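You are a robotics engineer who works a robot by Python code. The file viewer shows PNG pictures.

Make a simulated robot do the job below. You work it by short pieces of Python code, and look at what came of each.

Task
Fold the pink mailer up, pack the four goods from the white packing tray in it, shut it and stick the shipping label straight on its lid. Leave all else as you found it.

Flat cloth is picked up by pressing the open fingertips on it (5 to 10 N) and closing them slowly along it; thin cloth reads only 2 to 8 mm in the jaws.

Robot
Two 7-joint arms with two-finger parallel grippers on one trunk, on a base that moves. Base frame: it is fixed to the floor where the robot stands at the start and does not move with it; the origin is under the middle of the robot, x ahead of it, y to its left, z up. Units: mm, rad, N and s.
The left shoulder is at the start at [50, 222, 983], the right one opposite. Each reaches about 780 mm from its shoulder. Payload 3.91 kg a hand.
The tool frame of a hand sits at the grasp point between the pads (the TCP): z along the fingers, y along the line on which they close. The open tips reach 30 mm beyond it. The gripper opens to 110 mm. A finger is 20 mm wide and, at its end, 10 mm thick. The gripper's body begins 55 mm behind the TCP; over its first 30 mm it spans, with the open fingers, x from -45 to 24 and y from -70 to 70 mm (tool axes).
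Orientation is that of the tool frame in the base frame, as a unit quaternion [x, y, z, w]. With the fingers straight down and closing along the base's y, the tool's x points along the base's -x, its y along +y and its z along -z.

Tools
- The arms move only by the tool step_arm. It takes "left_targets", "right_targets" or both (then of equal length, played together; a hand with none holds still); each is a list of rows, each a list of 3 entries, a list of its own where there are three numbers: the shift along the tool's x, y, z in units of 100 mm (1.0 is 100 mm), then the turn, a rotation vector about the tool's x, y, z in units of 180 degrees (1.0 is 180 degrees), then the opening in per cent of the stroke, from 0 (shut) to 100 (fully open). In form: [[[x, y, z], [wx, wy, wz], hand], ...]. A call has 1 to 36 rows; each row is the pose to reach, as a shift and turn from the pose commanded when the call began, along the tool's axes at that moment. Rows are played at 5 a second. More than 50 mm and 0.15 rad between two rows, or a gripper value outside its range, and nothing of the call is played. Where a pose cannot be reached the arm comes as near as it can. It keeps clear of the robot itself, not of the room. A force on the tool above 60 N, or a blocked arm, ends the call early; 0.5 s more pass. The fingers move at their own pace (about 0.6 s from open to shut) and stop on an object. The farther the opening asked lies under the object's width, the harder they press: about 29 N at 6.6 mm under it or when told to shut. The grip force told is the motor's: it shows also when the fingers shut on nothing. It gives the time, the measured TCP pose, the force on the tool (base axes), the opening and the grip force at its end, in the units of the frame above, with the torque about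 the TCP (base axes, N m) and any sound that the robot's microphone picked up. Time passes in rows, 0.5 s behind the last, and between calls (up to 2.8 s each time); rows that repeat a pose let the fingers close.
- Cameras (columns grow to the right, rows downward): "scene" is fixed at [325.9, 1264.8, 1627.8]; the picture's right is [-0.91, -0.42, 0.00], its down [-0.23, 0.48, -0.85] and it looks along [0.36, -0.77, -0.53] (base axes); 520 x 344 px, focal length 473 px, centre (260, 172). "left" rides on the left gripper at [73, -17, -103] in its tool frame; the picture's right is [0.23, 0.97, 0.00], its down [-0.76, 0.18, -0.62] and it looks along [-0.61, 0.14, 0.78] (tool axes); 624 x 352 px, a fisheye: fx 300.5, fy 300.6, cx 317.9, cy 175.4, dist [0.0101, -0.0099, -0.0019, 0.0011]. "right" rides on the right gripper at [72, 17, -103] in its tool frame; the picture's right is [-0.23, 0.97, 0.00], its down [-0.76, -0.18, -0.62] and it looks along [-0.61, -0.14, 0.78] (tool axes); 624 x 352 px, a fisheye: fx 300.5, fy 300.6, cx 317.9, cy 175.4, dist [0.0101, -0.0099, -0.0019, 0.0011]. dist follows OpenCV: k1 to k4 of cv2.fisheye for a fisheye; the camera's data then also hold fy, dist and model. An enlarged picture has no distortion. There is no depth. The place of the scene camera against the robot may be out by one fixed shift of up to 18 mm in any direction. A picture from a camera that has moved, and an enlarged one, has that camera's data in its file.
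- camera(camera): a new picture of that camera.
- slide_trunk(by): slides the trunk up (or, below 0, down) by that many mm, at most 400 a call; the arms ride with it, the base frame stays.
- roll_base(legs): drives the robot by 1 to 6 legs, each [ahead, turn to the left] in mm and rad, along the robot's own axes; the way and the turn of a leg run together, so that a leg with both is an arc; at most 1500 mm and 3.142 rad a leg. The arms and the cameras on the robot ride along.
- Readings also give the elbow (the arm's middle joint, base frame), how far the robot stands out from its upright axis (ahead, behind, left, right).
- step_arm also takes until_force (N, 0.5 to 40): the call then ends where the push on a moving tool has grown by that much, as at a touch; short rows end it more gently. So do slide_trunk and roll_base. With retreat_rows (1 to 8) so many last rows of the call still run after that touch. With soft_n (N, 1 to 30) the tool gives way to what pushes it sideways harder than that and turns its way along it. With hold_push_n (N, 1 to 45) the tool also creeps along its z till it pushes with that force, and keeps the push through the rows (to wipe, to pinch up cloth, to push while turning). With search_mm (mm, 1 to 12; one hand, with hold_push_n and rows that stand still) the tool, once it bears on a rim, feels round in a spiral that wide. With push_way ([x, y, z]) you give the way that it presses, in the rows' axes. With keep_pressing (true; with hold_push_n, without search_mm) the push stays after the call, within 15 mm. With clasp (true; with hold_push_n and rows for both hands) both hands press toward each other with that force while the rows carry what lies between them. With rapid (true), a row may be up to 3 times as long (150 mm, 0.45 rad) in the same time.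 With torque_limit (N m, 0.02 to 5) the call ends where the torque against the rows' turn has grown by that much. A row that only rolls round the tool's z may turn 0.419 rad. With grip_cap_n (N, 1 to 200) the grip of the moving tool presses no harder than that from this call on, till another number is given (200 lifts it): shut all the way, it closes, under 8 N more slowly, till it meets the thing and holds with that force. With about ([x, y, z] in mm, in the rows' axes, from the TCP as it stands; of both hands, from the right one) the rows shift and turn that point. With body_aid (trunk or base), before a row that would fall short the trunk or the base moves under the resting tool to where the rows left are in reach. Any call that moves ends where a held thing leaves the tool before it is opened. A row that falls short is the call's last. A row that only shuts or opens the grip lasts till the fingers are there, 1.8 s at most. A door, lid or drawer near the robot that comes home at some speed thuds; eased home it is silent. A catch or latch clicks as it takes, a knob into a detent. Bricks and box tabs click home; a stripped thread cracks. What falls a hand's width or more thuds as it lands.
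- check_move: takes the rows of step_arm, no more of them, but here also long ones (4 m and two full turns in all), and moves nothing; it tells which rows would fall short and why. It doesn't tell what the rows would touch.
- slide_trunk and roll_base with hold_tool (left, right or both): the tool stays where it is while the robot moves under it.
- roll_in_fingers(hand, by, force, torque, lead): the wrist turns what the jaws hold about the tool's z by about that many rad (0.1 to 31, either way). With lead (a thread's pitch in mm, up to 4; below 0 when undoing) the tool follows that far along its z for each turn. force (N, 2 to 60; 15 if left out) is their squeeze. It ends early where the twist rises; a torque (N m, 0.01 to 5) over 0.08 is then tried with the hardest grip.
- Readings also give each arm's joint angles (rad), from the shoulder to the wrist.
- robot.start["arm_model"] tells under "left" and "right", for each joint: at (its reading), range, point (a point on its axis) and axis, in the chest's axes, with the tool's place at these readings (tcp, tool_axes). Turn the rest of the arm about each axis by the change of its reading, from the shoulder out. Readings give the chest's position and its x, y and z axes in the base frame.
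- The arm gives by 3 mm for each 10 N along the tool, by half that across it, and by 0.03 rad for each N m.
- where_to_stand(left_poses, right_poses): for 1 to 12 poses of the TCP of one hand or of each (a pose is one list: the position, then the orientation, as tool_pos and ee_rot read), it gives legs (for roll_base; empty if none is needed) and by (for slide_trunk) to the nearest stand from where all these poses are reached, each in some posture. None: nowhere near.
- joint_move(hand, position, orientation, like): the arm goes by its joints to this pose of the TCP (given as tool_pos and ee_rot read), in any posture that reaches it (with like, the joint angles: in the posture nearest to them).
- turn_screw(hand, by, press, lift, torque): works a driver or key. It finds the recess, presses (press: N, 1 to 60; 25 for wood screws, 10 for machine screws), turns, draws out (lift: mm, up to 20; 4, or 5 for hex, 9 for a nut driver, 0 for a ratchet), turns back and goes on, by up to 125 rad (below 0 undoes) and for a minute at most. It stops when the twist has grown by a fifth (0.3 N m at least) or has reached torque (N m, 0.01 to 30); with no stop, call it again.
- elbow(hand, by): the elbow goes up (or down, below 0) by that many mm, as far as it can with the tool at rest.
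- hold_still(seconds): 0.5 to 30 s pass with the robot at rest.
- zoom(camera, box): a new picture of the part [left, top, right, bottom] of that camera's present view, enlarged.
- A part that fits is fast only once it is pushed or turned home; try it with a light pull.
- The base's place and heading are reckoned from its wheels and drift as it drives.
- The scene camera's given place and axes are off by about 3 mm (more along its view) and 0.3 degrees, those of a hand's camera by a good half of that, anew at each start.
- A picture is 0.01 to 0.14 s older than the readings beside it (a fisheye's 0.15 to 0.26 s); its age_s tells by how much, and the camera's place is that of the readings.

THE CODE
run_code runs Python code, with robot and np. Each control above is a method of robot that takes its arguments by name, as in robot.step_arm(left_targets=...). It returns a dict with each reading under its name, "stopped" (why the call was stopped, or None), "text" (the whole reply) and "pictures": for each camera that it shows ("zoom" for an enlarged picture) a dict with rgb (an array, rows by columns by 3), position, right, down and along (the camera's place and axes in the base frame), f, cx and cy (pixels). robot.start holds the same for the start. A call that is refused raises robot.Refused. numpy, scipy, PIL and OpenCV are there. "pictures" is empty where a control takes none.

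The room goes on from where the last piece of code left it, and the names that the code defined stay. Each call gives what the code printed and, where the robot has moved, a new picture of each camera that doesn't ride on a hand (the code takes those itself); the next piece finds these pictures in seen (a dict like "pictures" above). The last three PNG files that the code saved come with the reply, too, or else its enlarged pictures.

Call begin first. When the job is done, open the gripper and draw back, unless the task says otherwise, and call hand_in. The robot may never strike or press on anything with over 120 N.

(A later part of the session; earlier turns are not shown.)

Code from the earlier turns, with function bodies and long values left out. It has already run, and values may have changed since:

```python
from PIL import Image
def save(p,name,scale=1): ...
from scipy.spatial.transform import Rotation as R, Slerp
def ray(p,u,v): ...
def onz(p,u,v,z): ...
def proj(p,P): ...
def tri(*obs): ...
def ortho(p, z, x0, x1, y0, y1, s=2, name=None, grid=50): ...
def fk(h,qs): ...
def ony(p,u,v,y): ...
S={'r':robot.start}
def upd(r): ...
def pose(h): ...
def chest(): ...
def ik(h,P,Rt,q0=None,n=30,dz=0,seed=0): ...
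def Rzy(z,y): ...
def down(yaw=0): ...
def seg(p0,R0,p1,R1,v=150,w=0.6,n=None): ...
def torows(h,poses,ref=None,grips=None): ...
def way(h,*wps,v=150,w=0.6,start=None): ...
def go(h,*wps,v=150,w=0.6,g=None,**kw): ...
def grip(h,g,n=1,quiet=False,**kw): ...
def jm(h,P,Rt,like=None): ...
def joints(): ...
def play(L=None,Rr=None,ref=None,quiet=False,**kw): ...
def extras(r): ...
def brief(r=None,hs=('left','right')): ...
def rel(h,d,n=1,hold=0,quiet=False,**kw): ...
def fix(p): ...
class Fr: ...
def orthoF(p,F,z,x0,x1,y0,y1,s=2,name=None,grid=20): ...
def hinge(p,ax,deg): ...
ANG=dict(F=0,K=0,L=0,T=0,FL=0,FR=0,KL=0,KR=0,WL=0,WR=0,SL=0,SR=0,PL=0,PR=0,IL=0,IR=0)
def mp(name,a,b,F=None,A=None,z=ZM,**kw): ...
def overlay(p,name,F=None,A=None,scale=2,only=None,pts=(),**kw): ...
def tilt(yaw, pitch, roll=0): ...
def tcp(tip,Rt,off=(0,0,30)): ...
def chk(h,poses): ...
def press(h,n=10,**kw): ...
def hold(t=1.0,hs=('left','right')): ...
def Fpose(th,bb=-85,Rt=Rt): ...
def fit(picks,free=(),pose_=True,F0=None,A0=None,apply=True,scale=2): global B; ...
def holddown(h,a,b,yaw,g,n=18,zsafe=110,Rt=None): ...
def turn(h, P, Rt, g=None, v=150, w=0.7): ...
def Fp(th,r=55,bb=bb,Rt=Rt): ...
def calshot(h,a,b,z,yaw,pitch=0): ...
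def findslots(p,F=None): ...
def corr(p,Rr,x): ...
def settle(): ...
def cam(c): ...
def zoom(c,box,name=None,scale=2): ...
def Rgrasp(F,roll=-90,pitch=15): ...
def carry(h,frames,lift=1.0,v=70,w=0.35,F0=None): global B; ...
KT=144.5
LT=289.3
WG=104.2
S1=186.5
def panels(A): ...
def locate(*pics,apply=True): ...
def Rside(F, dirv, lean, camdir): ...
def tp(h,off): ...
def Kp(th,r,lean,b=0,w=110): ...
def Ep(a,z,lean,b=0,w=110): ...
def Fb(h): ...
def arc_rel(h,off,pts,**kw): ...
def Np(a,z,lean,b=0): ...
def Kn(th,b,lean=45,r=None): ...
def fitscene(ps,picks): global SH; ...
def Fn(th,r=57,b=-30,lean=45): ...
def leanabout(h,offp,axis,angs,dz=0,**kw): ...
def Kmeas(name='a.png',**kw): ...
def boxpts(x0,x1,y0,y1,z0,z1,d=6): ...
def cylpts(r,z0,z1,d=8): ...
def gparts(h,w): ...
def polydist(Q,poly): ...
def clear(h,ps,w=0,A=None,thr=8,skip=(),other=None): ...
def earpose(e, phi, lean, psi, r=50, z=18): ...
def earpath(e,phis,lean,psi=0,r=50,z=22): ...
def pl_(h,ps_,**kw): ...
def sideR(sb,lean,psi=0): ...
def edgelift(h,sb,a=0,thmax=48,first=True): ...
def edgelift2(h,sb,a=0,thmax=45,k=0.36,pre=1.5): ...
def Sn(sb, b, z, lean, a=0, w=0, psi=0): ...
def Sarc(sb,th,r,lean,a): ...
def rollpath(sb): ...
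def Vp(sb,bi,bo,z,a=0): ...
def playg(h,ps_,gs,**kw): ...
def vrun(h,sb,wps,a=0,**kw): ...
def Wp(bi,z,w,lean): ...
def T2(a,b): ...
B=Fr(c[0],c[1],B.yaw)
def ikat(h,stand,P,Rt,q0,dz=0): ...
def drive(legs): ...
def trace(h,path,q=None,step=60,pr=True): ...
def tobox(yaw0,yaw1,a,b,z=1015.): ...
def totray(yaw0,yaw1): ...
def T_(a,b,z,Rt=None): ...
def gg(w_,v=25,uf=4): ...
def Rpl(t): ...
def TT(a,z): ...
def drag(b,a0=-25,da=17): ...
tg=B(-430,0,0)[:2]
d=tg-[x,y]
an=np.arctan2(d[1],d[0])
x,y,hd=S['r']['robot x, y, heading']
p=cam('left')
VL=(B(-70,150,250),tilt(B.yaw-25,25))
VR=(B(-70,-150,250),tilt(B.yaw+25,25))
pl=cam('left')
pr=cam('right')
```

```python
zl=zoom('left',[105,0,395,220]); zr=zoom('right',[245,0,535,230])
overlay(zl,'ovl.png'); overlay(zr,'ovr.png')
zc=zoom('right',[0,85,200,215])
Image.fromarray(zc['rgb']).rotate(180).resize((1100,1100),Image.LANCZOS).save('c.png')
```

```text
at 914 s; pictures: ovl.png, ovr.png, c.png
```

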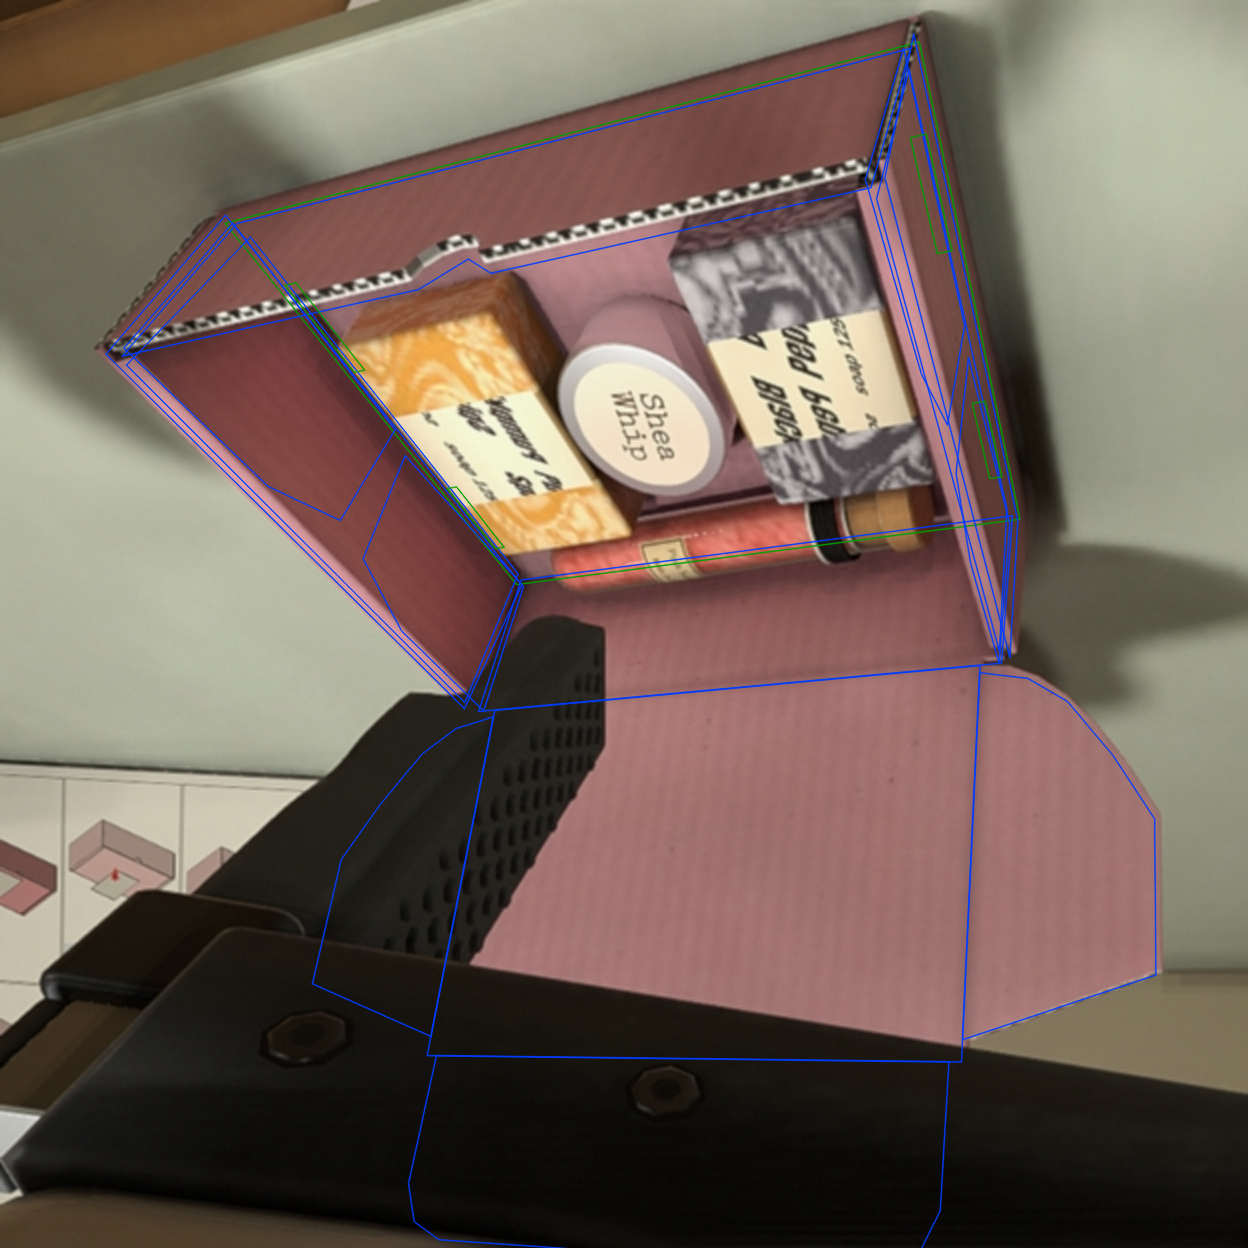

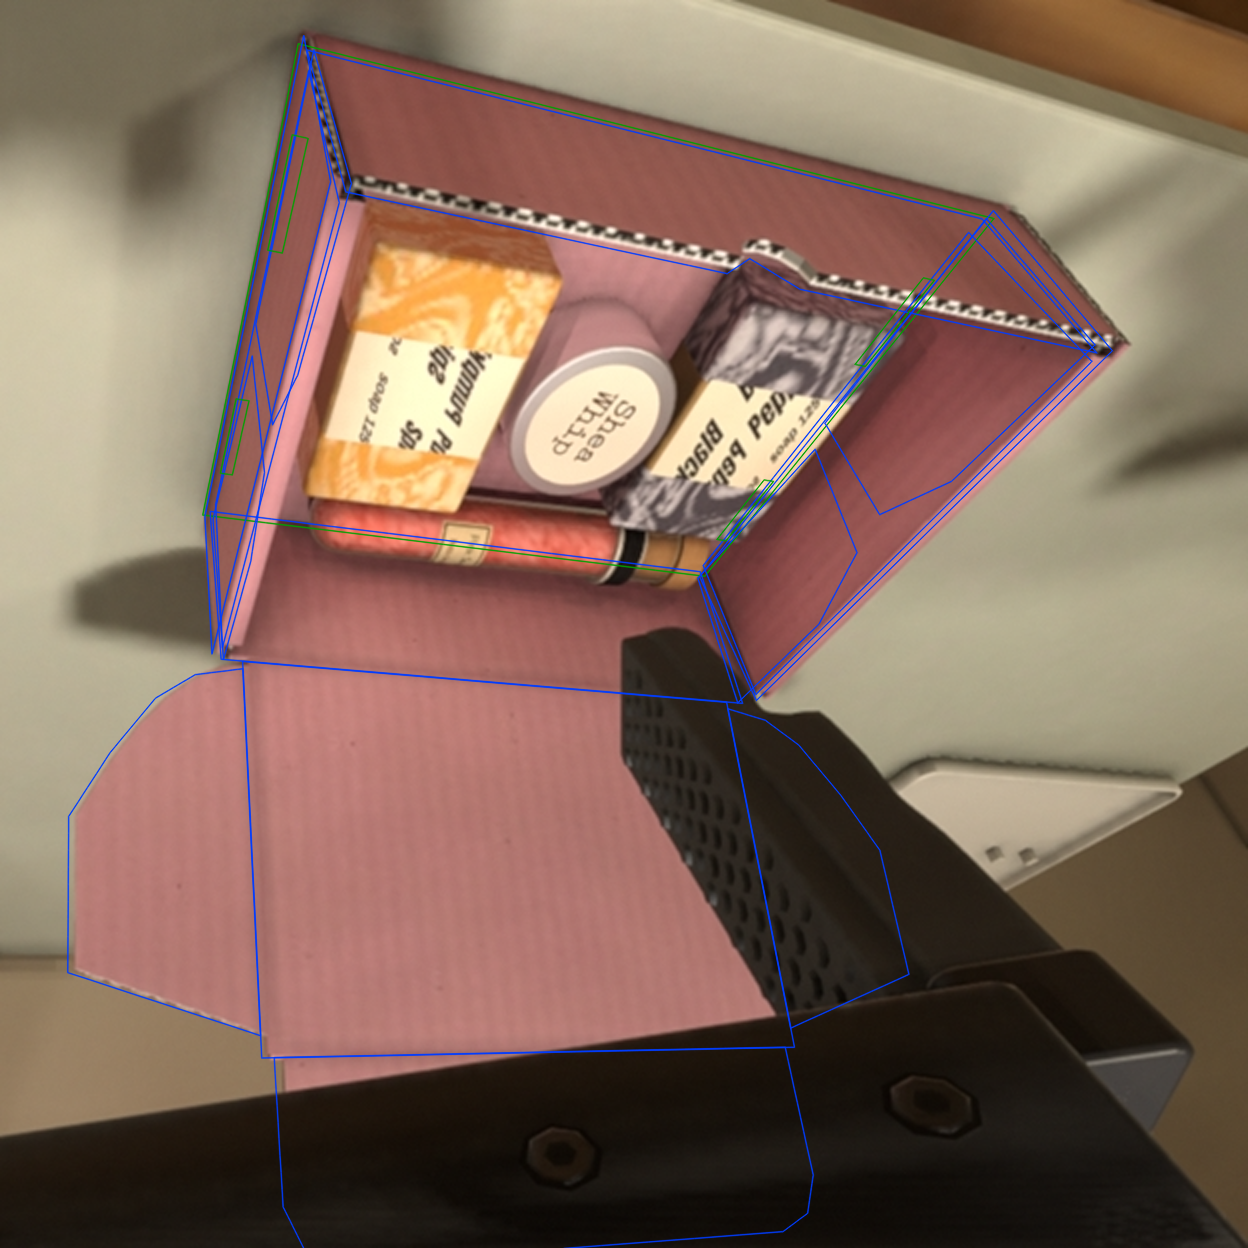

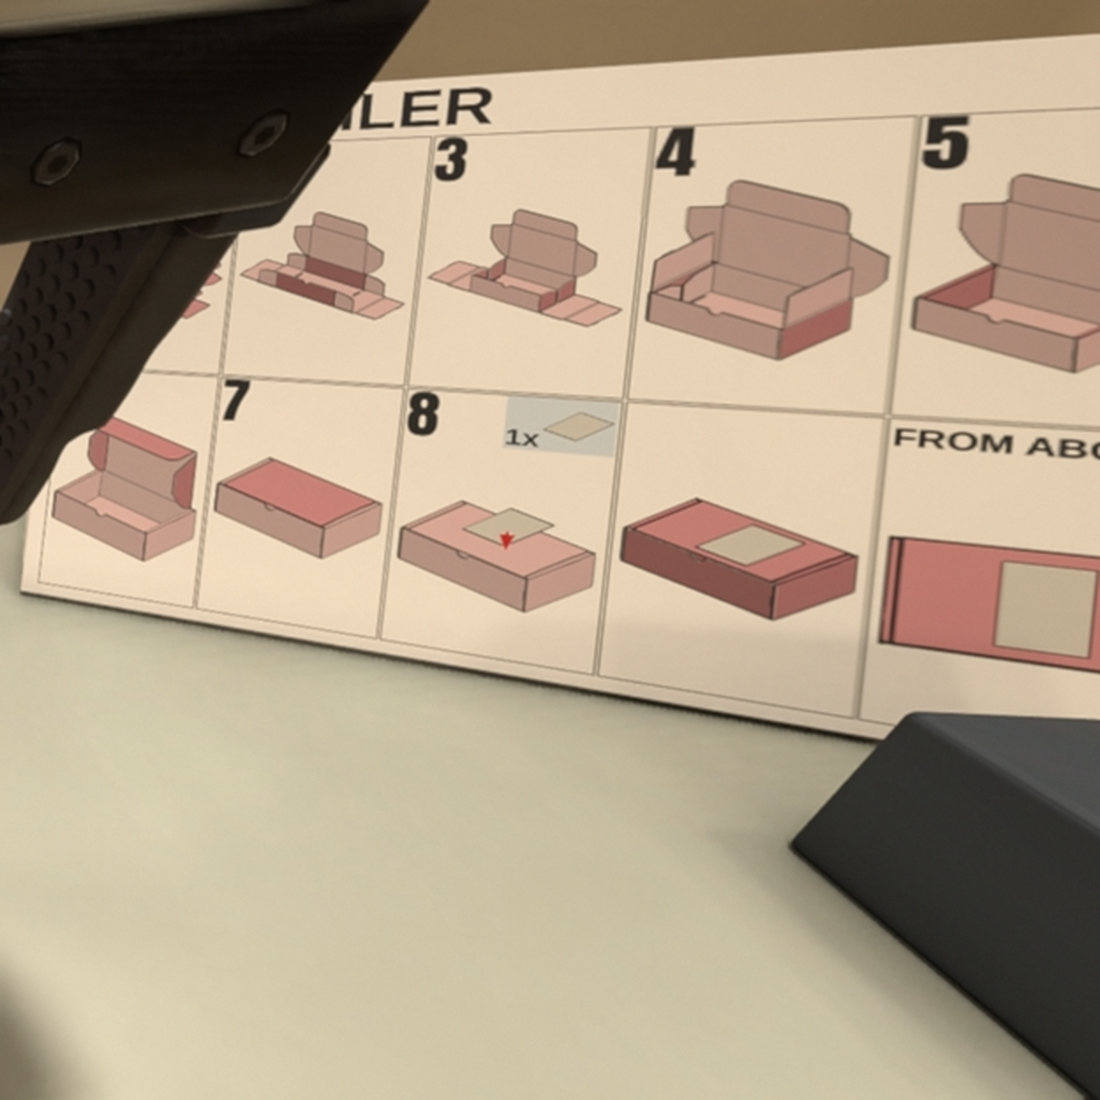

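```python
fit([(zl,(99,348),'SR',-75.3,-S1),(zl,(884,176),'SL',-75.3,S1),(zl,(1017,652),'SL',75.3,S1),(zl,(1161,973),'WL',261,166.3),(zl,(405,273),'F',-145,-11),(zl,(483,255),'F',-145,11),
     (zr,(338,179),'SR',-75.3,-S1),(zr,(1129,344),'SL',-75.3,S1),(zr,(73,970),'WR',261,-166.3),(zr,(742,262),'F',-145,-11),(zr,(818,279),'F',-145,11),(zr,(266,1035),'WR',282,-WG),(zl,(966,1039),'WL',282,WG)],free=('F','L','WL','WR'))
def pframe(name,A=None,**kw):
    A=dict(A or ANG); A.update(kw); T=panels(A)[name][0]
    return B.R.as_matrix()@T[:3,:3]      # columns: flat a, flat b, flat z(inner normal) in base
def holdpose(h,b,lean=0,depth=20,**kw):
    M=pframe('L',**kw); s=1 if h=='left' else -1
    z=-M[:,0]*np.cos(np.radians(lean))-s*M[:,1]*np.sin(np.radians(lean))
    y=M[:,2]*(-s)           # camera (tool x) toward the hand's own side
    Rt=R.from_matrix(np.c_[np.cross(y,z),y,z])
    return (tcp(mp('L',LT-depth,b,**kw),Rt),Rt)
for h,b in (('right',-15),('left',15)):
  for flip in (0,1):
    P_,Rt=holdpose(h,b)
    if flip: Rt=Rt*R.from_euler('z',180,degrees=True)
    o=ik(h,P_,Rt,q0=np.array(S['r'][h+'_joint angles'])+np.array([0,0,0,0,0,0,0 if flip==0 else 2.5]))[0]
    print(h,flip,B.R.inv().apply(Rt.apply([1,0,0])).round(2),B.inv(P_).round(),round(o[0],2),round(o[3],2),o[1].round(2),clear(h,(P_,Rt),30,thr=6))
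```

```text
Fr(675.5,397.7,3.55) {'F': np.float64(88.1), 'L': np.float64(-7.0), 'WL': np.float64(-0.2), 'WR': np.float64(2.0)} res [0.5 2.7 0.4 0.1 1.5 0.4 1.6 0.8 0.  0.9 1.5 0.3 0.3]
right 0 [-0. -1.  0.] [112. -15. 223.] 0.0 13.78 [ 1.7  0.2 -1.4  1.4 -1.6  1.7 -3. ] {'body/T': 1}
right 1 [ 0.  1. -0.] [112. -15. 223.] 0.2 0.0 [ 1.8 -0.1 -1.8  0.5 -1.1  1.8 -1. ] {'body/T': 1}
left 0 [ 0.  1. -0.] [112.  15. 223.] 0.0 13.23 [ 1.6  0.2 -1.4  1.4 -1.6  1.7 -3. ] {'body/T': 1}
left 1 [-0. -1.  0.] [112.  15. 223.] 0.18 0.0 [ 1.8 -0.2 -1.8  0.4 -1.2  1.8 -0.9] {'body/T': 1}
at 914 s; pictures: none, as the robot has not moved
```

```python
def lean_R(lb,la,psi,s=1):
    # wrist leans outward (s*b) by lb and toward the front by la; psi = yaw of the upright hand in B
    z=np.array([np.tan(np.radians(la)),-s*np.tan(np.radians(lb)),-1.]); z/=np.linalg.norm(z)
    ax=np.cross([0,0,-1],z); an=np.arcsin(np.linalg.norm(ax))
    Rl=R.from_rotvec(ax/np.linalg.norm(ax)*an) if an>1e-6 else R.identity()
    return B.R*Rl*down(psi)
TIPB=np.array([[x,y,z] for x in(-9,9) for y in(-9,9) for z in (29,12)],float)
def pushpose(name,fa,fb,Rt,gap=0,**kw):
    n=-pframe(name,**kw)[:,2]; c=mp(name,fa,fb,z=0,**kw)
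    cen=np.array([0,0,24.]); hh=(Rt.apply(TIPB-cen)@(-n)).max()
    return (c+n*(hh+gap)-Rt.apply(cen),Rt)
LH=7.
for lb,la,psi in ((30,10,0),(30,10,-45),(30,10,-90),(30,10,45),(35,15,0),(35,15,-30),(40,10,-20),(25,15,-45)):
    Rt=lean_R(lb,la,psi); hp=holdpose('right',-15,depth=15,L=LH); out=[]; q=np.array(S['r']['left_joint angles']); mm=9
    for th in (-12,0,30,60,90,115,140):
        w_=pushpose('WL',232,151,Rt,L=LH,WL=th)
        c=clear('left',w_,0,A=dict(ANG,L=LH,WL=th),thr=14,skip=('f/WL',),other=('right',hp,3))
        o=ik('left',*w_,q0=q)[0]; q=o[1]; mm=min(mm,o[0] if o[3]<0.1 else -1)
        if c: out.append((th,c))
    print((lb,la,psi),round(mm,2),q.round(1),out)
```

```text
(30, 10, 0) 0.57 [ 1.5  0.8 -1.4  1.8 -1.5  1.1 -2.1] [(140, {'body/T': 6})]
(30, 10, -45) -1 [ 1.4  0.8 -1.4  1.8 -1.5  1.2 -2.9] [(140, {'body/T': 7})]
(30, 10, -90) -1 [ 2.3  0.5 -2.6  2.1 -1.7  0.2 -3. ] [(115, {'body/T': 13}), (140, {'body/T': 0})]
(30, 10, 45) 0.63 [ 1.5  0.8 -1.4  1.8 -1.5  1.1 -1.3] [(115, {'body/T': 1}), (140, {'body/T': -1})]
(35, 15, 0) 0.56 [ 1.4  0.8 -1.4  1.9 -1.6  1.  -2.1] []
(35, 15, -30) 0.04 [ 1.4  0.8 -1.4  1.9 -1.6  1.1 -2.6] []
(40, 10, -20) 0.12 [ 1.3  0.8 -1.2  1.8 -1.5  1.1 -2.6] []
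(25, 15, -45) -1 [ 1.6  0.7 -1.5  1.9 -1.6  1.1 -2.8] [(140, {'body/T': 8})]
at 914 s; pictures: none, as the robot has not moved
```

```python
FL180=R.from_euler('z',180,degrees=True)
def hpose(h,b,depth=15,**kw):
    P_,Rt=holdpose(h,b,depth=depth,**kw); return (P_,Rt*FL180)
Rt=lean_R(35,15,0); hp=hpose('right',-20,L=LH)
for th in (-12,0,30,60,90,115,140):
    print(th,clear('left',pushpose('WL',232,151,Rt,L=LH,WL=th),0,A=dict(ANG,L=LH,WL=th),thr=14,skip=('f/WL',),other=('right',hp,3)),end='; ')
h0=hpose('right',-165,depth=-25); h1=hpose('right',-20,depth=-10); h2=hpose('right',-20,depth=14)
pre=(B(20,-190,265),down(B.yaw-60))
pth=[pre,h0,hpose('right',-110,depth=-18),h1,h2]
print()
for w_ in way('right',*pth): 
    c=clear('right',w_,55,thr=8,other=('left',pose('left'),110))
    if c: print(B.inv(w_[0]).round(),c)
chk('right',pth); trace('right',pth+[hp])
```

```text
-12 {}; 0 {}; 30 {}; 60 {}; 90 {}; 115 {}; 140 {}; 
[113. -20. 229.] {'body/T': 5}
every row is in reach
[ 707.  209. 1126.] margin 0.39 err 0.0 [ 2.1  0.7 -1.8  1.6 -1.2  1.6 -1.2] [ 520.  -10. 1295.]
[ 806.  241. 1128.] margin 0.17 err 0.0 [ 1.9  0.2 -1.9  0.7 -1.1  1.8 -1.1] [ 584.  126. 1282.]
[ 802.  295. 1121.] margin 0.17 err 0.0 [ 1.9  0.1 -1.9  0.7 -1.1  1.8 -1.1] [ 588.  161. 1276.]
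[ 794.  385. 1113.] margin 0.1 err 0.01 [ 1.8 -0.2 -1.7  0.3 -1.2  1.9 -1.1] [ 580.  259. 1249.]
[ 789.  385. 1090.] margin 0.19 err 0.0 [ 1.8 -0.1 -1.8  0.5 -1.1  1.8 -1. ] [ 588.  230. 1248.]
[ 751.  382. 1092.] margin 0.49 err 0.0 [ 1.9  0.2 -1.8  1.2 -1.2  1.5 -0.6] [ 585.  141. 1283.]
at 914 s; pictures: scene
```

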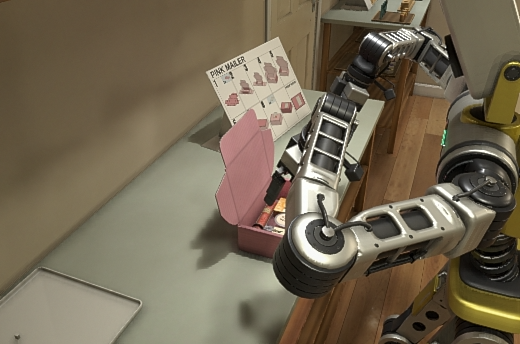

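```python
go('right',pre,h0,v=130,g=50,quiet=True)
go('right',hpose('right',-110,depth=-15),hpose('right',-25,depth=0),v=80,quiet=True); print(Fb('right'))
r=go('right',hpose('right',-20,depth=13),v=20,until_force=3,quiet=True); print(Fb('right'),r['stopped'],tp('right',[0,0,0]))
pr=cam('right'); overlay(pr,'ovr.png'); pl=cam('left'); overlay(pl,'ovl.png')
```

```text
[0.  0.2 0.8]
[-0.4  0.3  0.7] None [114.7 -18.1 230.4]
at 922 s; pictures: scene, ovr.png, ovl.png
```

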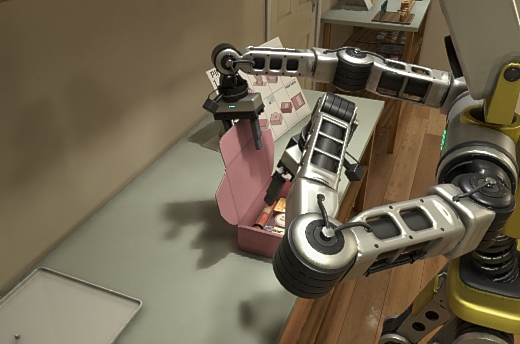

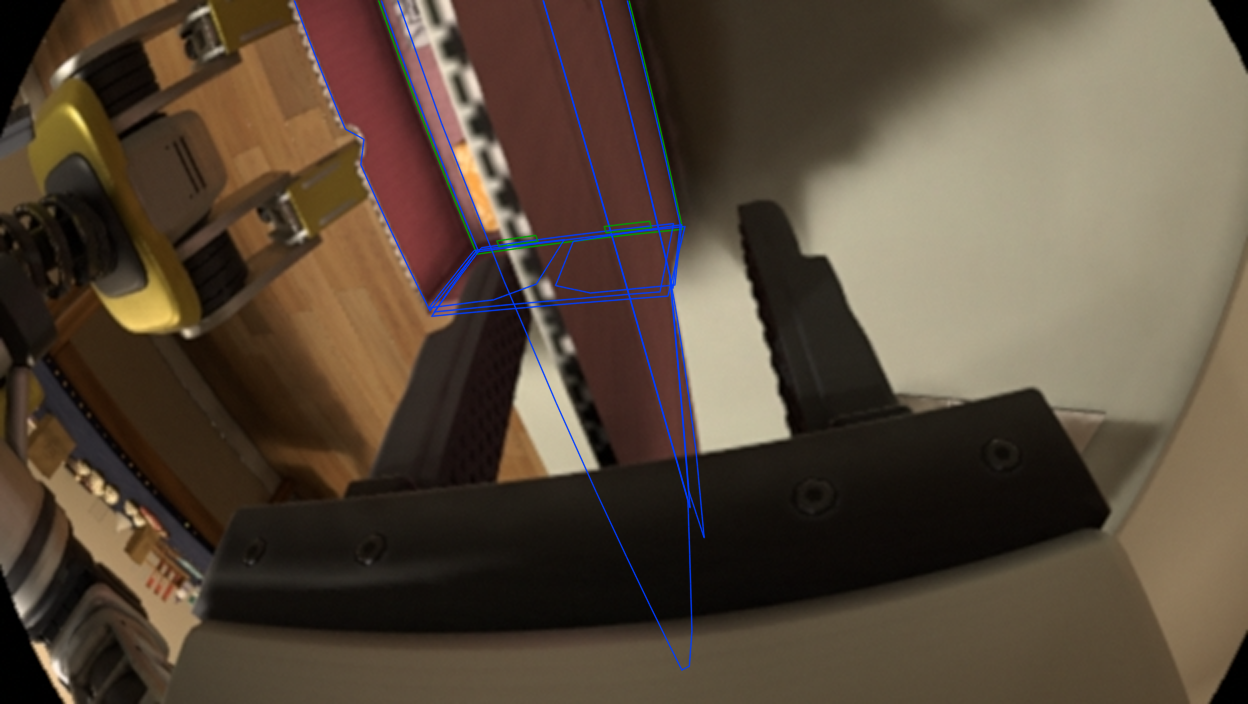

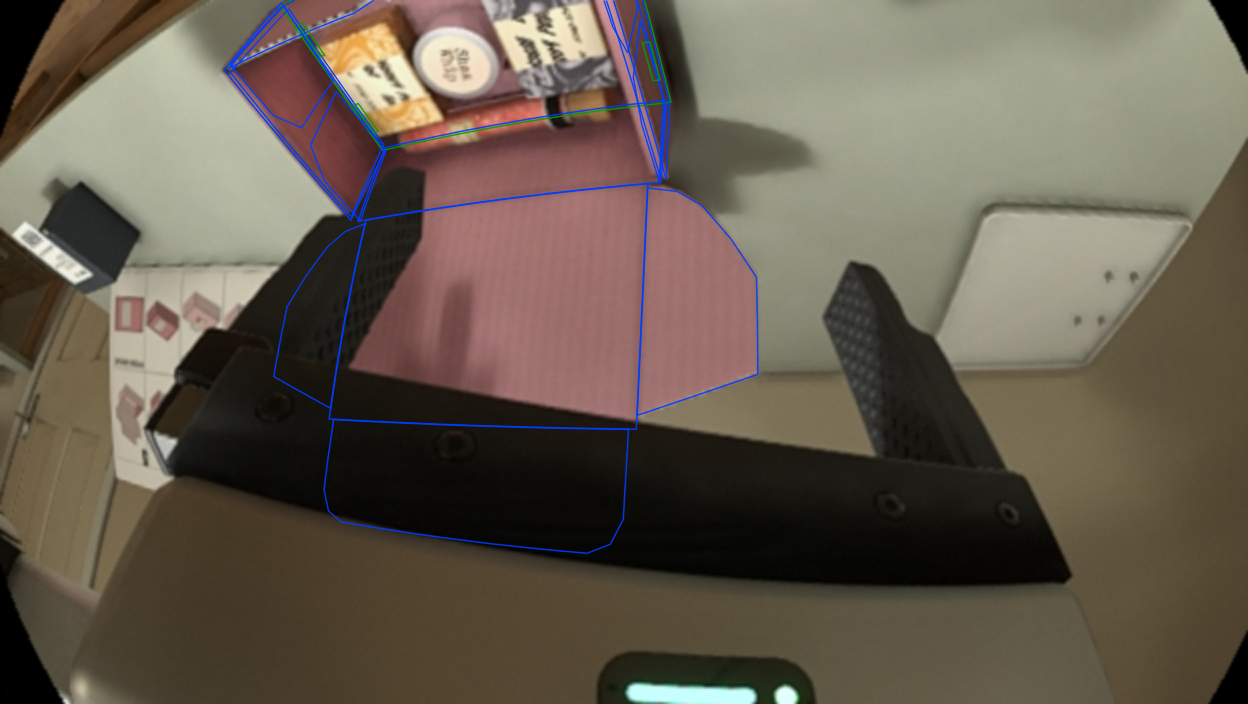

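```python
def arc_about(h,pt,ax,deg,n,start=None):
    p_,R_=start or pose(h); out=[]
    for t in np.linspace(0,deg,n+1)[1:]:
        Q=R.from_rotvec(np.array(ax)*np.radians(t)); out.append((pt+Q.apply(p_-pt),Q*R_))
    return out
grip('right',0,n=2,quiet=True); print(Fb('right'),S['r']['right_grip_width'],S['r']['right_gripper_force'])
hx=mp('K',KT,0); axm=B.R.apply([0,-1,0])
r=play(Rr=arc_about('right',hx,axm,LH-ANG['L'],8),quiet=True); print(Fb('right'),S['r']['right_wrist_torque'],tp('right',[0,0,0]),r['stopped'])
ANG['L']=LH; ANG['T']=0
RwL=lean_R(35,15,0)
st=pushpose('WL',232,151,RwL,WL=-14,gap=3); up=(st[0]+B.R.apply([0,45,30]),RwL); fr=(B(40,230,215),RwL)
pth=[fr,up,st]
for w_ in way('left',*pth): 
    c=clear('left',w_,0,thr=8,other=('right',pose('right'),3))
    if c: print(B.inv(w_[0]).round(),c)
chk('left',pth)
go('left',fr,up,v=120,g=0,quiet=True); go('left',st,v=50,quiet=True); print(Fb('left'),tp('left',[0,0,24]))
pl=cam('left'); overlay(pl,'ovl.png')
```

```text
[-0.8  0.2  0.5] 2.6 28.9
[ 0.1 -1.   1.7] [-0.26, 0.02, 0.0] [ 75.5 -18.1 234.5] None
every row is in reach
[0.1 0.8 0.5] [102.  144.9 161.2]
at 930 s; pictures: scene, ovl.png
```

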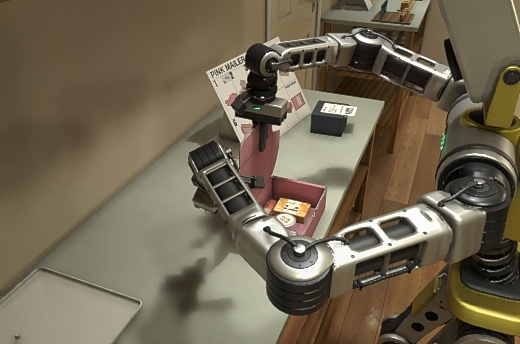

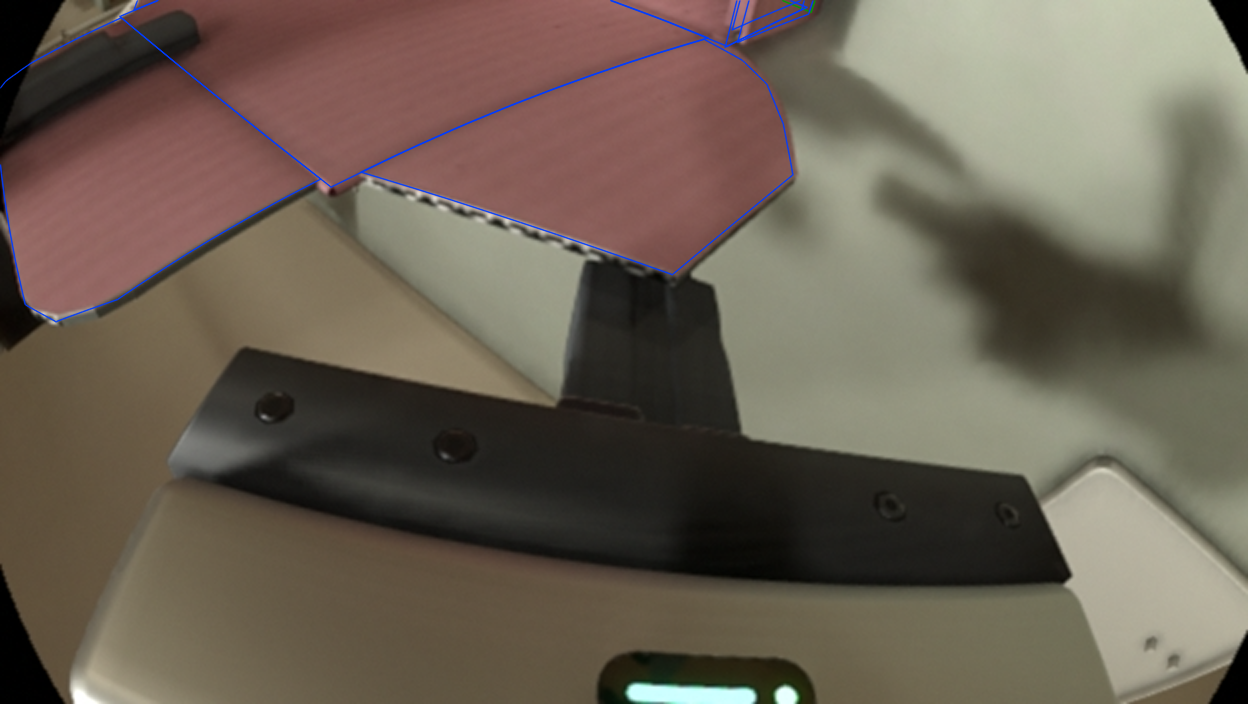

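```python
def wingarc(h,name,Rt,t0,t1,step=5,fa=232,fb=151,**kw):
    s=1 if name=='WL' else -1
    n=int(np.ceil(abs(t1-t0)/step))
    return [pushpose(name,fa,s*fb,Rt,**{name:t},**kw) for t in np.linspace(t0,t1,n+1)[1:]]
r=play(L=wingarc('left','WL',RwL,-14,85),until_force=10,quiet=True); print(Fb('left'),Fb('right'),r['stopped'],tp('left',[0,0,24]))
pl=cam('left'); overlay(pl,'ovl.png',WL=85)
```

```text
[1.9 1.1 0.2] [-2.2  0.9  2.9] None [ 33.9 120.9 156.9]
at 935 s; pictures: scene, ovl.png
```

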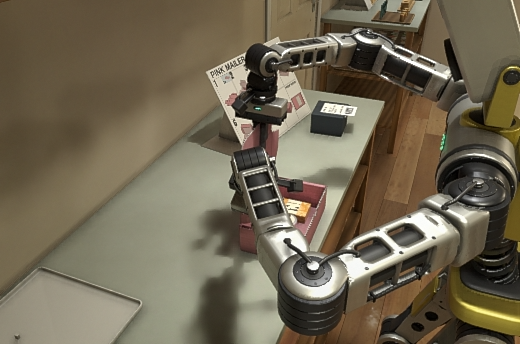

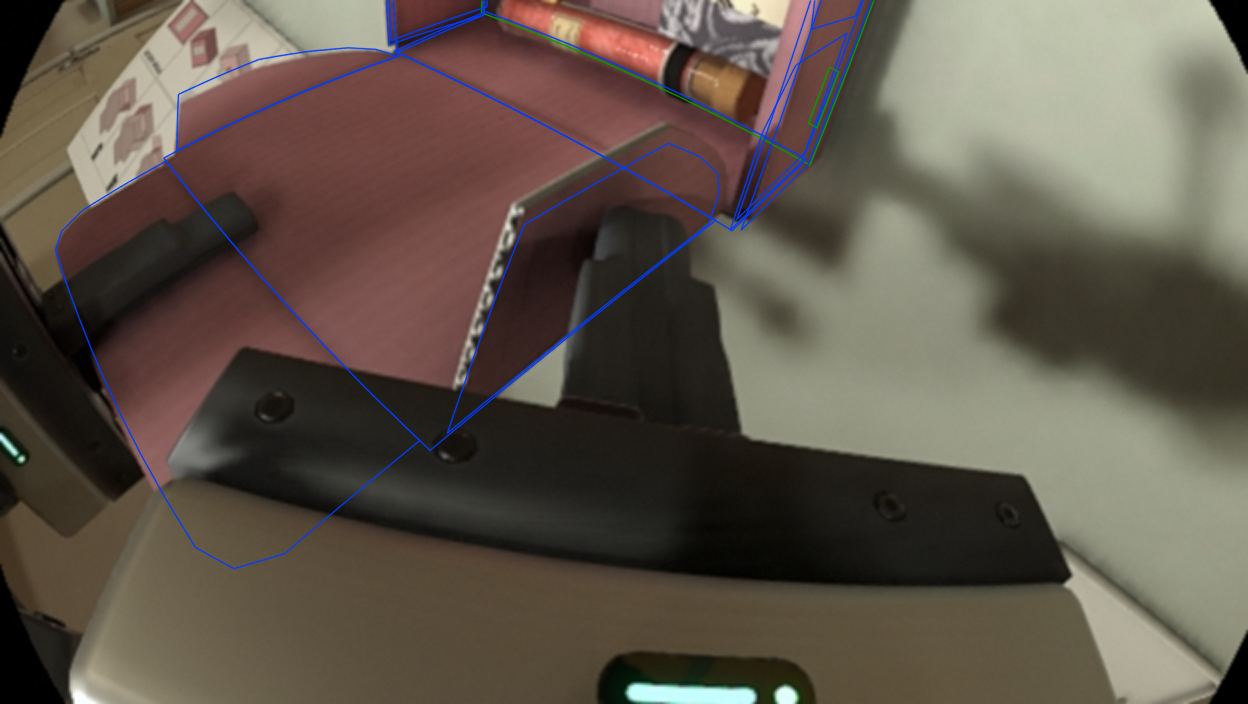

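```python
r=play(L=wingarc('left','WL',RwL,85,130,step=4),until_force=10,quiet=True); print(Fb('left'),Fb('right'),r['stopped'],tp('left',[0,0,24]))
pl1=cam('left'); overlay(pl1,'ov1.png',WL=130)
r=play(L=wingarc('left','WL',RwL,130,66,step=8),quiet=True); print(Fb('left'),Fb('right'))
pl=cam('left'); overlay(pl,'ovl.png',WL=90)
```

```text
[ 0.3  3.6 -1.2] [ 0.1 -1.6  3.9] None [ 28.8  85.3 156.1]
[-0.7  0.  -0.1] [-0.7 -1.4  3.6]
at 941 s; pictures: scene, ov1.png, ovl.png
```

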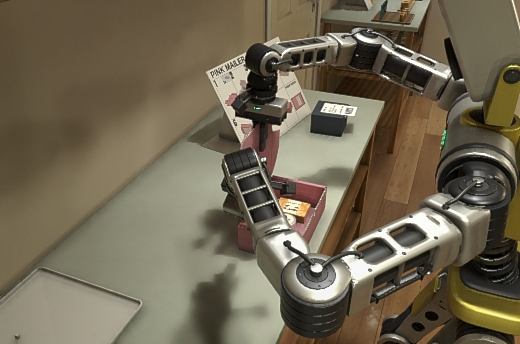

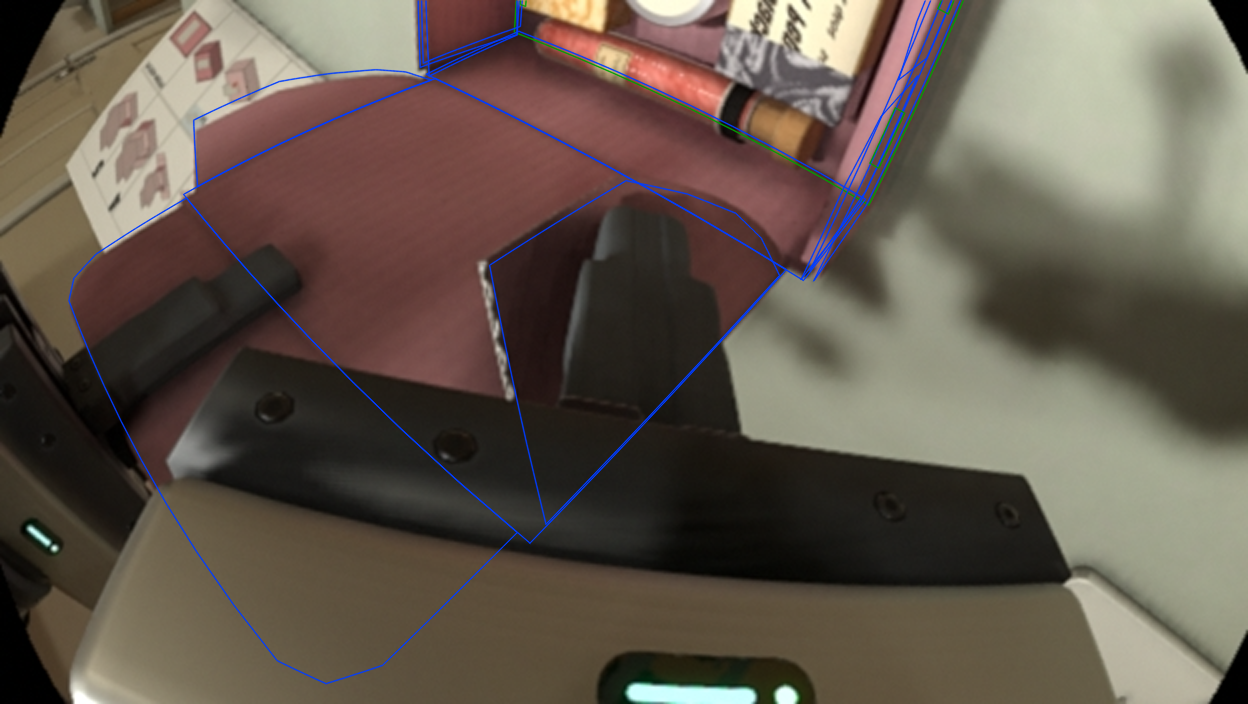

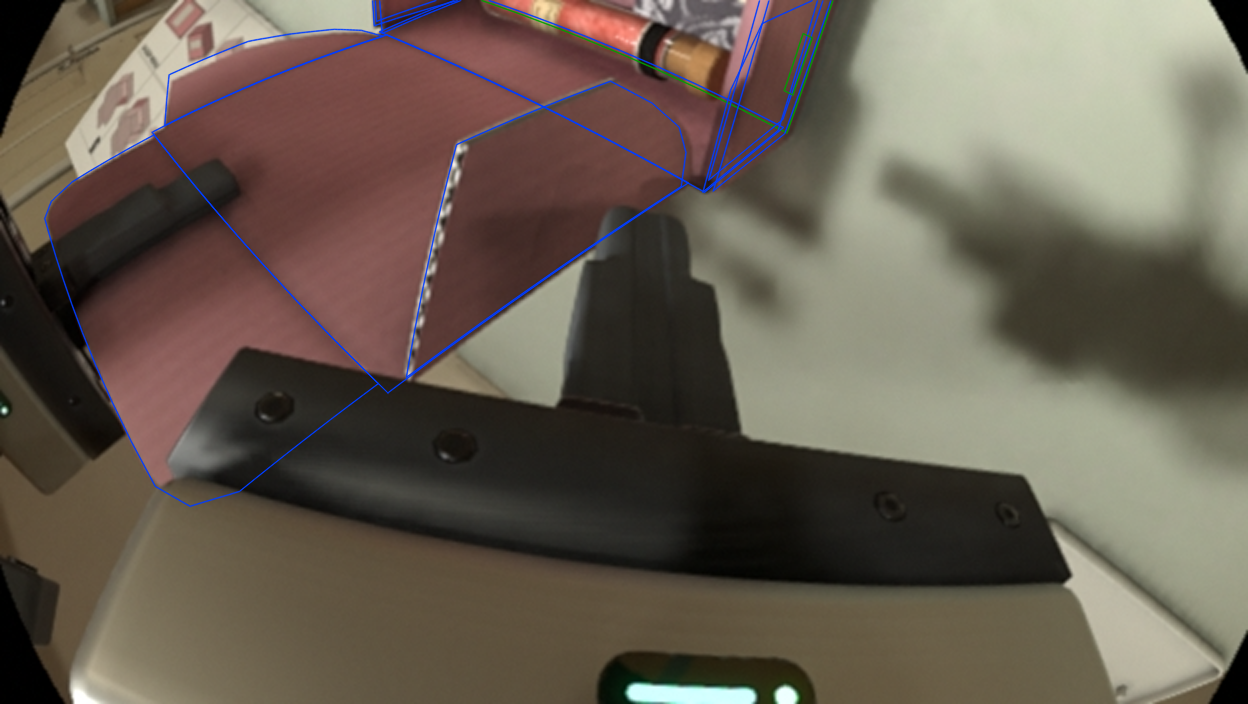

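```python
ANG['WL']=90
p_,R_=pose('left')
go('left',(p_+B.R.apply([-10,50,30]),R_),(B(0,215,235),tilt(B.yaw-45,25)),v=120,quiet=True)
grip('right',50,n=2,quiet=True)
go('right',hpose('right',-25,depth=-10),hpose('right',-170,depth=-25),v=100,quiet=True)
go('right',(B(0,-215,235),tilt(B.yaw+45,25)),v=120,quiet=True)
pl=cam('left'); pr=cam('right'); overlay(pl,'ovl.png'); overlay(pr,'ovr.png'); joints()
```

```text
left [1.587, 1.121, -1.314, 2.068, -1.52, 1.375, -2.946] [416.4, 878.5, 1196.7]
right [1.621, 1.141, -1.353, 2.028, -1.491, 1.363, -3.007] [455.2, -91.7, 1199.2]
at 952 s; pictures: scene, ovl.png, ovr.png
```

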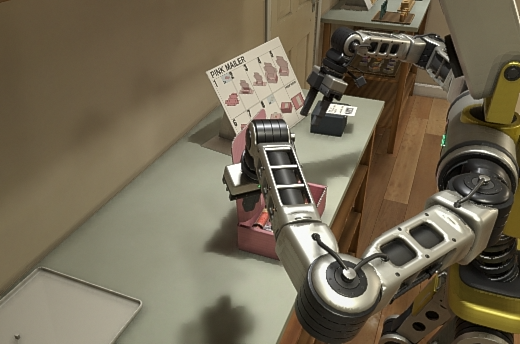

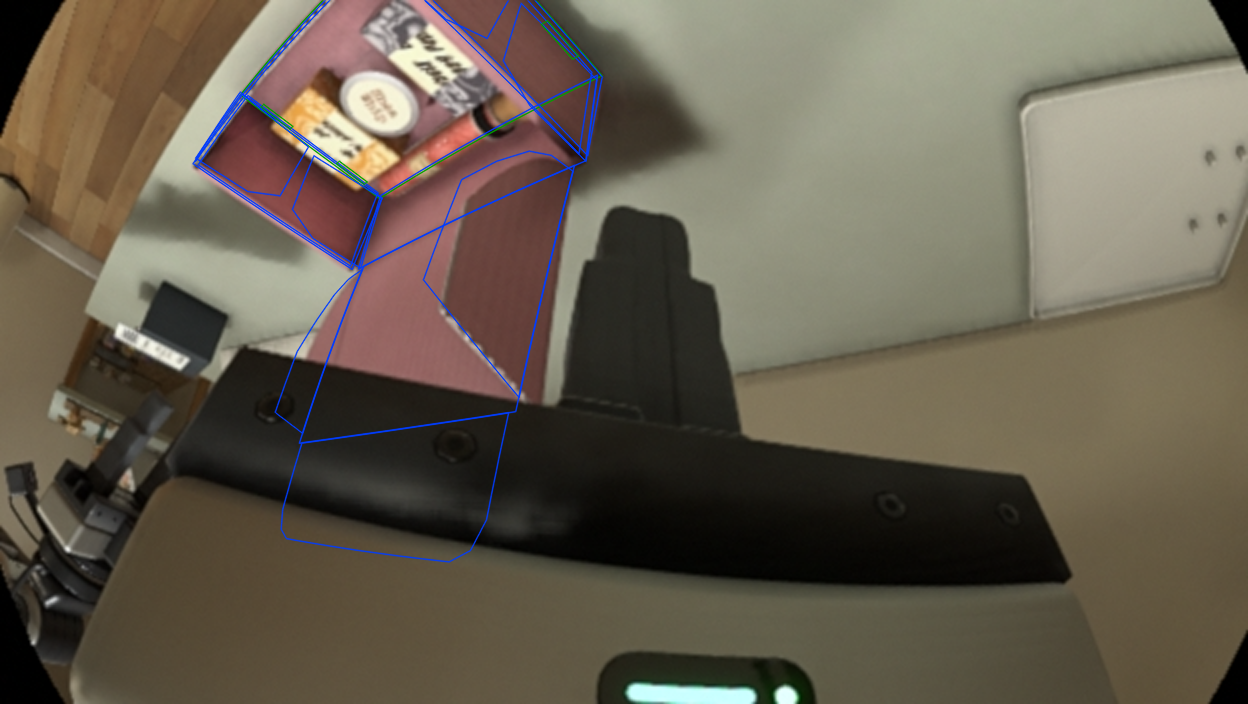

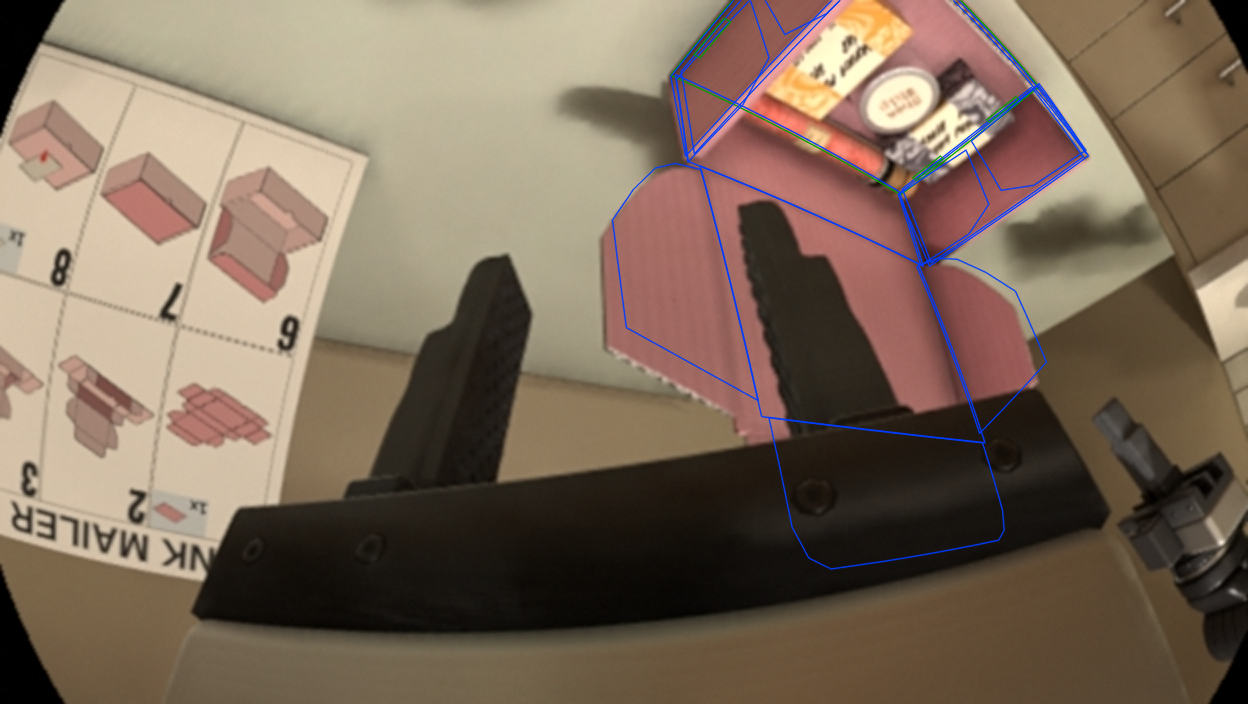

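```python
fit([(pl,(443,311),'WL',261,166.3),(pr,(606,348),'WR',261,-166.3),(pr,(737,420),'WR',282,-WG),(pr,(602,237),'WR',208,-166.3)],free=('L','WL','WR'),pose_=False)
h0=hpose('left',170,depth=-28); pre=(B(20,200,265),down(B.yaw+50))
pth=[pre,h0,hpose('left',110,depth=-18),hpose('left',25,depth=0),hpose('left',20,depth=13)]
for w_ in way('left',*pth): 
    c=clear('left',w_,55,thr=8,other=('right',pose('right'),55))
    if c: print(B.inv(w_[0]).round(),c)
chk('left',pth)
```

```text
Fr(675.5,397.7,3.55) {'L': np.float64(0.8), 'WL': np.float64(91.5), 'WR': np.float64(-0.6)} res [0.3 0.7 3.  1.3]
[ 91.  20. 233.] {'body/T': 5}
every row is in reach
at 952 s; pictures: scene
```

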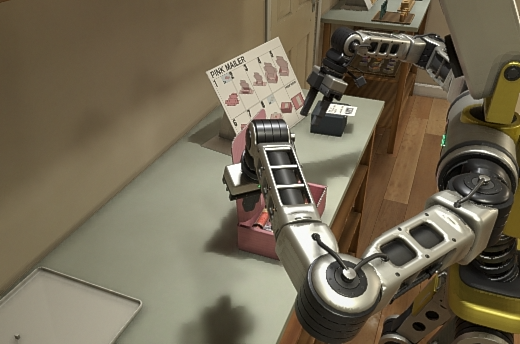

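```python
go('left',pre,h0,v=130,g=50,quiet=True)
go('left',*pth[2:4],v=80,quiet=True); print(Fb('left'))
r=go('left',pth[4],v=20,until_force=3,quiet=True); print(Fb('left'),r['stopped'],tp('left',[0,0,0]))
grip('left',0,n=2,quiet=True); print(Fb('left'),S['r']['left_grip_width'],S['r']['left_gripper_force'])
r=play(L=arc_about('left',hx,axm,LH-ANG['L'],4),quiet=True); print(Fb('left'),tp('left',[0,0,0]),r['stopped'])
ANG['L']=LH
RwR=lean_R(35,15,0,s=-1)
st=pushpose('WR',232,-151,RwR,WR=-14,gap=3); up=(st[0]+B.R.apply([0,-45,30]),RwR); fr=(B(40,-230,215),RwR)
pth=[fr,up,st]
for w_ in way('right',*pth): 
    c=clear('right',w_,0,thr=8,other=('left',pose('left'),3))
    if c: print(B.inv(w_[0]).round(),c)
for th in (0,30,60,90,115,135):
    print(th,clear('right',pushpose('WR',232,-151,RwR,WR=th),0,A=dict(ANG,WR=th),thr=12,skip=('f/WR',),other=('left',pose('left'),3)),end='; ')
chk('right',pth+wingarc('right','WR',RwR,-14,130,step=20))
go('right',fr,up,v=120,g=0,quiet=True); go('right',st,v=50,quiet=True); print(Fb('right'),tp('right',[0,0,24]))
pr=cam('right'); overlay(pr,'ovr.png')
```

```text
[ 0.2 -0.2  1.4]
[-0.4  0.2 -0.8] None [ 91.1  19.5 235.7]
[-0.  -0.4  0.1] 2.5 29.3
[0.3 0.4 5.2] [ 71.   19.4 235. ] None
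0 {}; 30 {}; 60 {}; 90 {}; 115 {}; 135 {}; every row is in reach
[ 0.   0.3 -1.1] [ 105.  -145.   159.6]
at 967 s; pictures: scene, ovr.png
```

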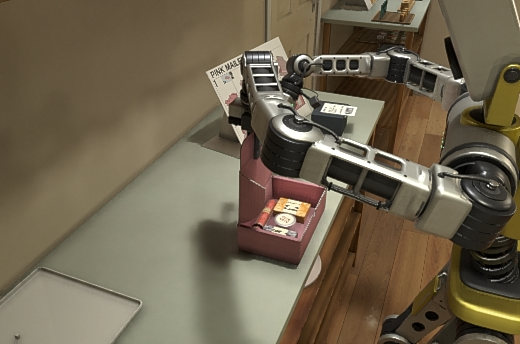

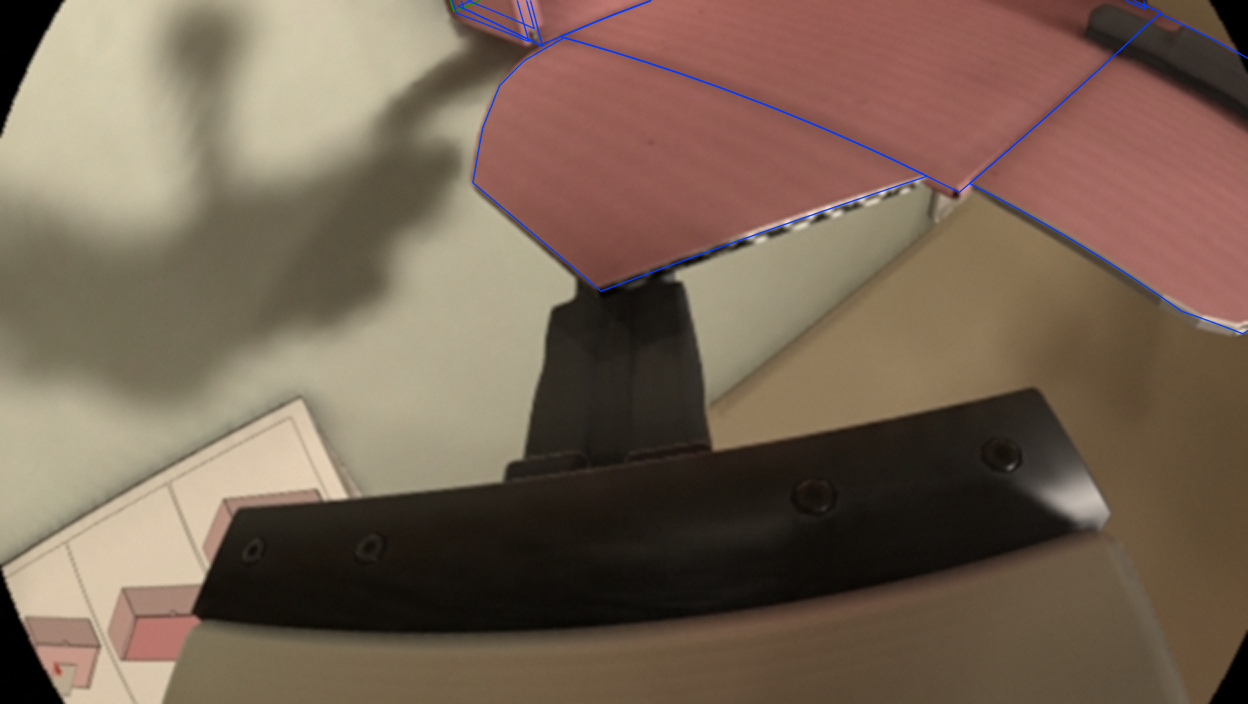

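```python
r=play(Rr=wingarc('right','WR',RwR,-14,130,step=4.2),until_force=10,quiet=True); print(Fb('left'),Fb('right'),r['stopped'],tp('right',[0,0,24]))
pr1=cam('right'); overlay(pr1,'ov1.png',WR=130)
r=play(Rr=wingarc('right','WR',RwR,130,66,step=8),quiet=True); print(Fb('left'),Fb('right'))
pr=cam('right'); overlay(pr,'ovr.png',WR=90)
```

```text
[0.6 0.5 5.3] [ 0.2 -3.4 -0.8] None [ 32.  -85.6 157.2]
[0.2 0.6 5.3] [-0.2  0.6 -0.1]
at 977 s; pictures: scene, ov1.png, ovr.png
```

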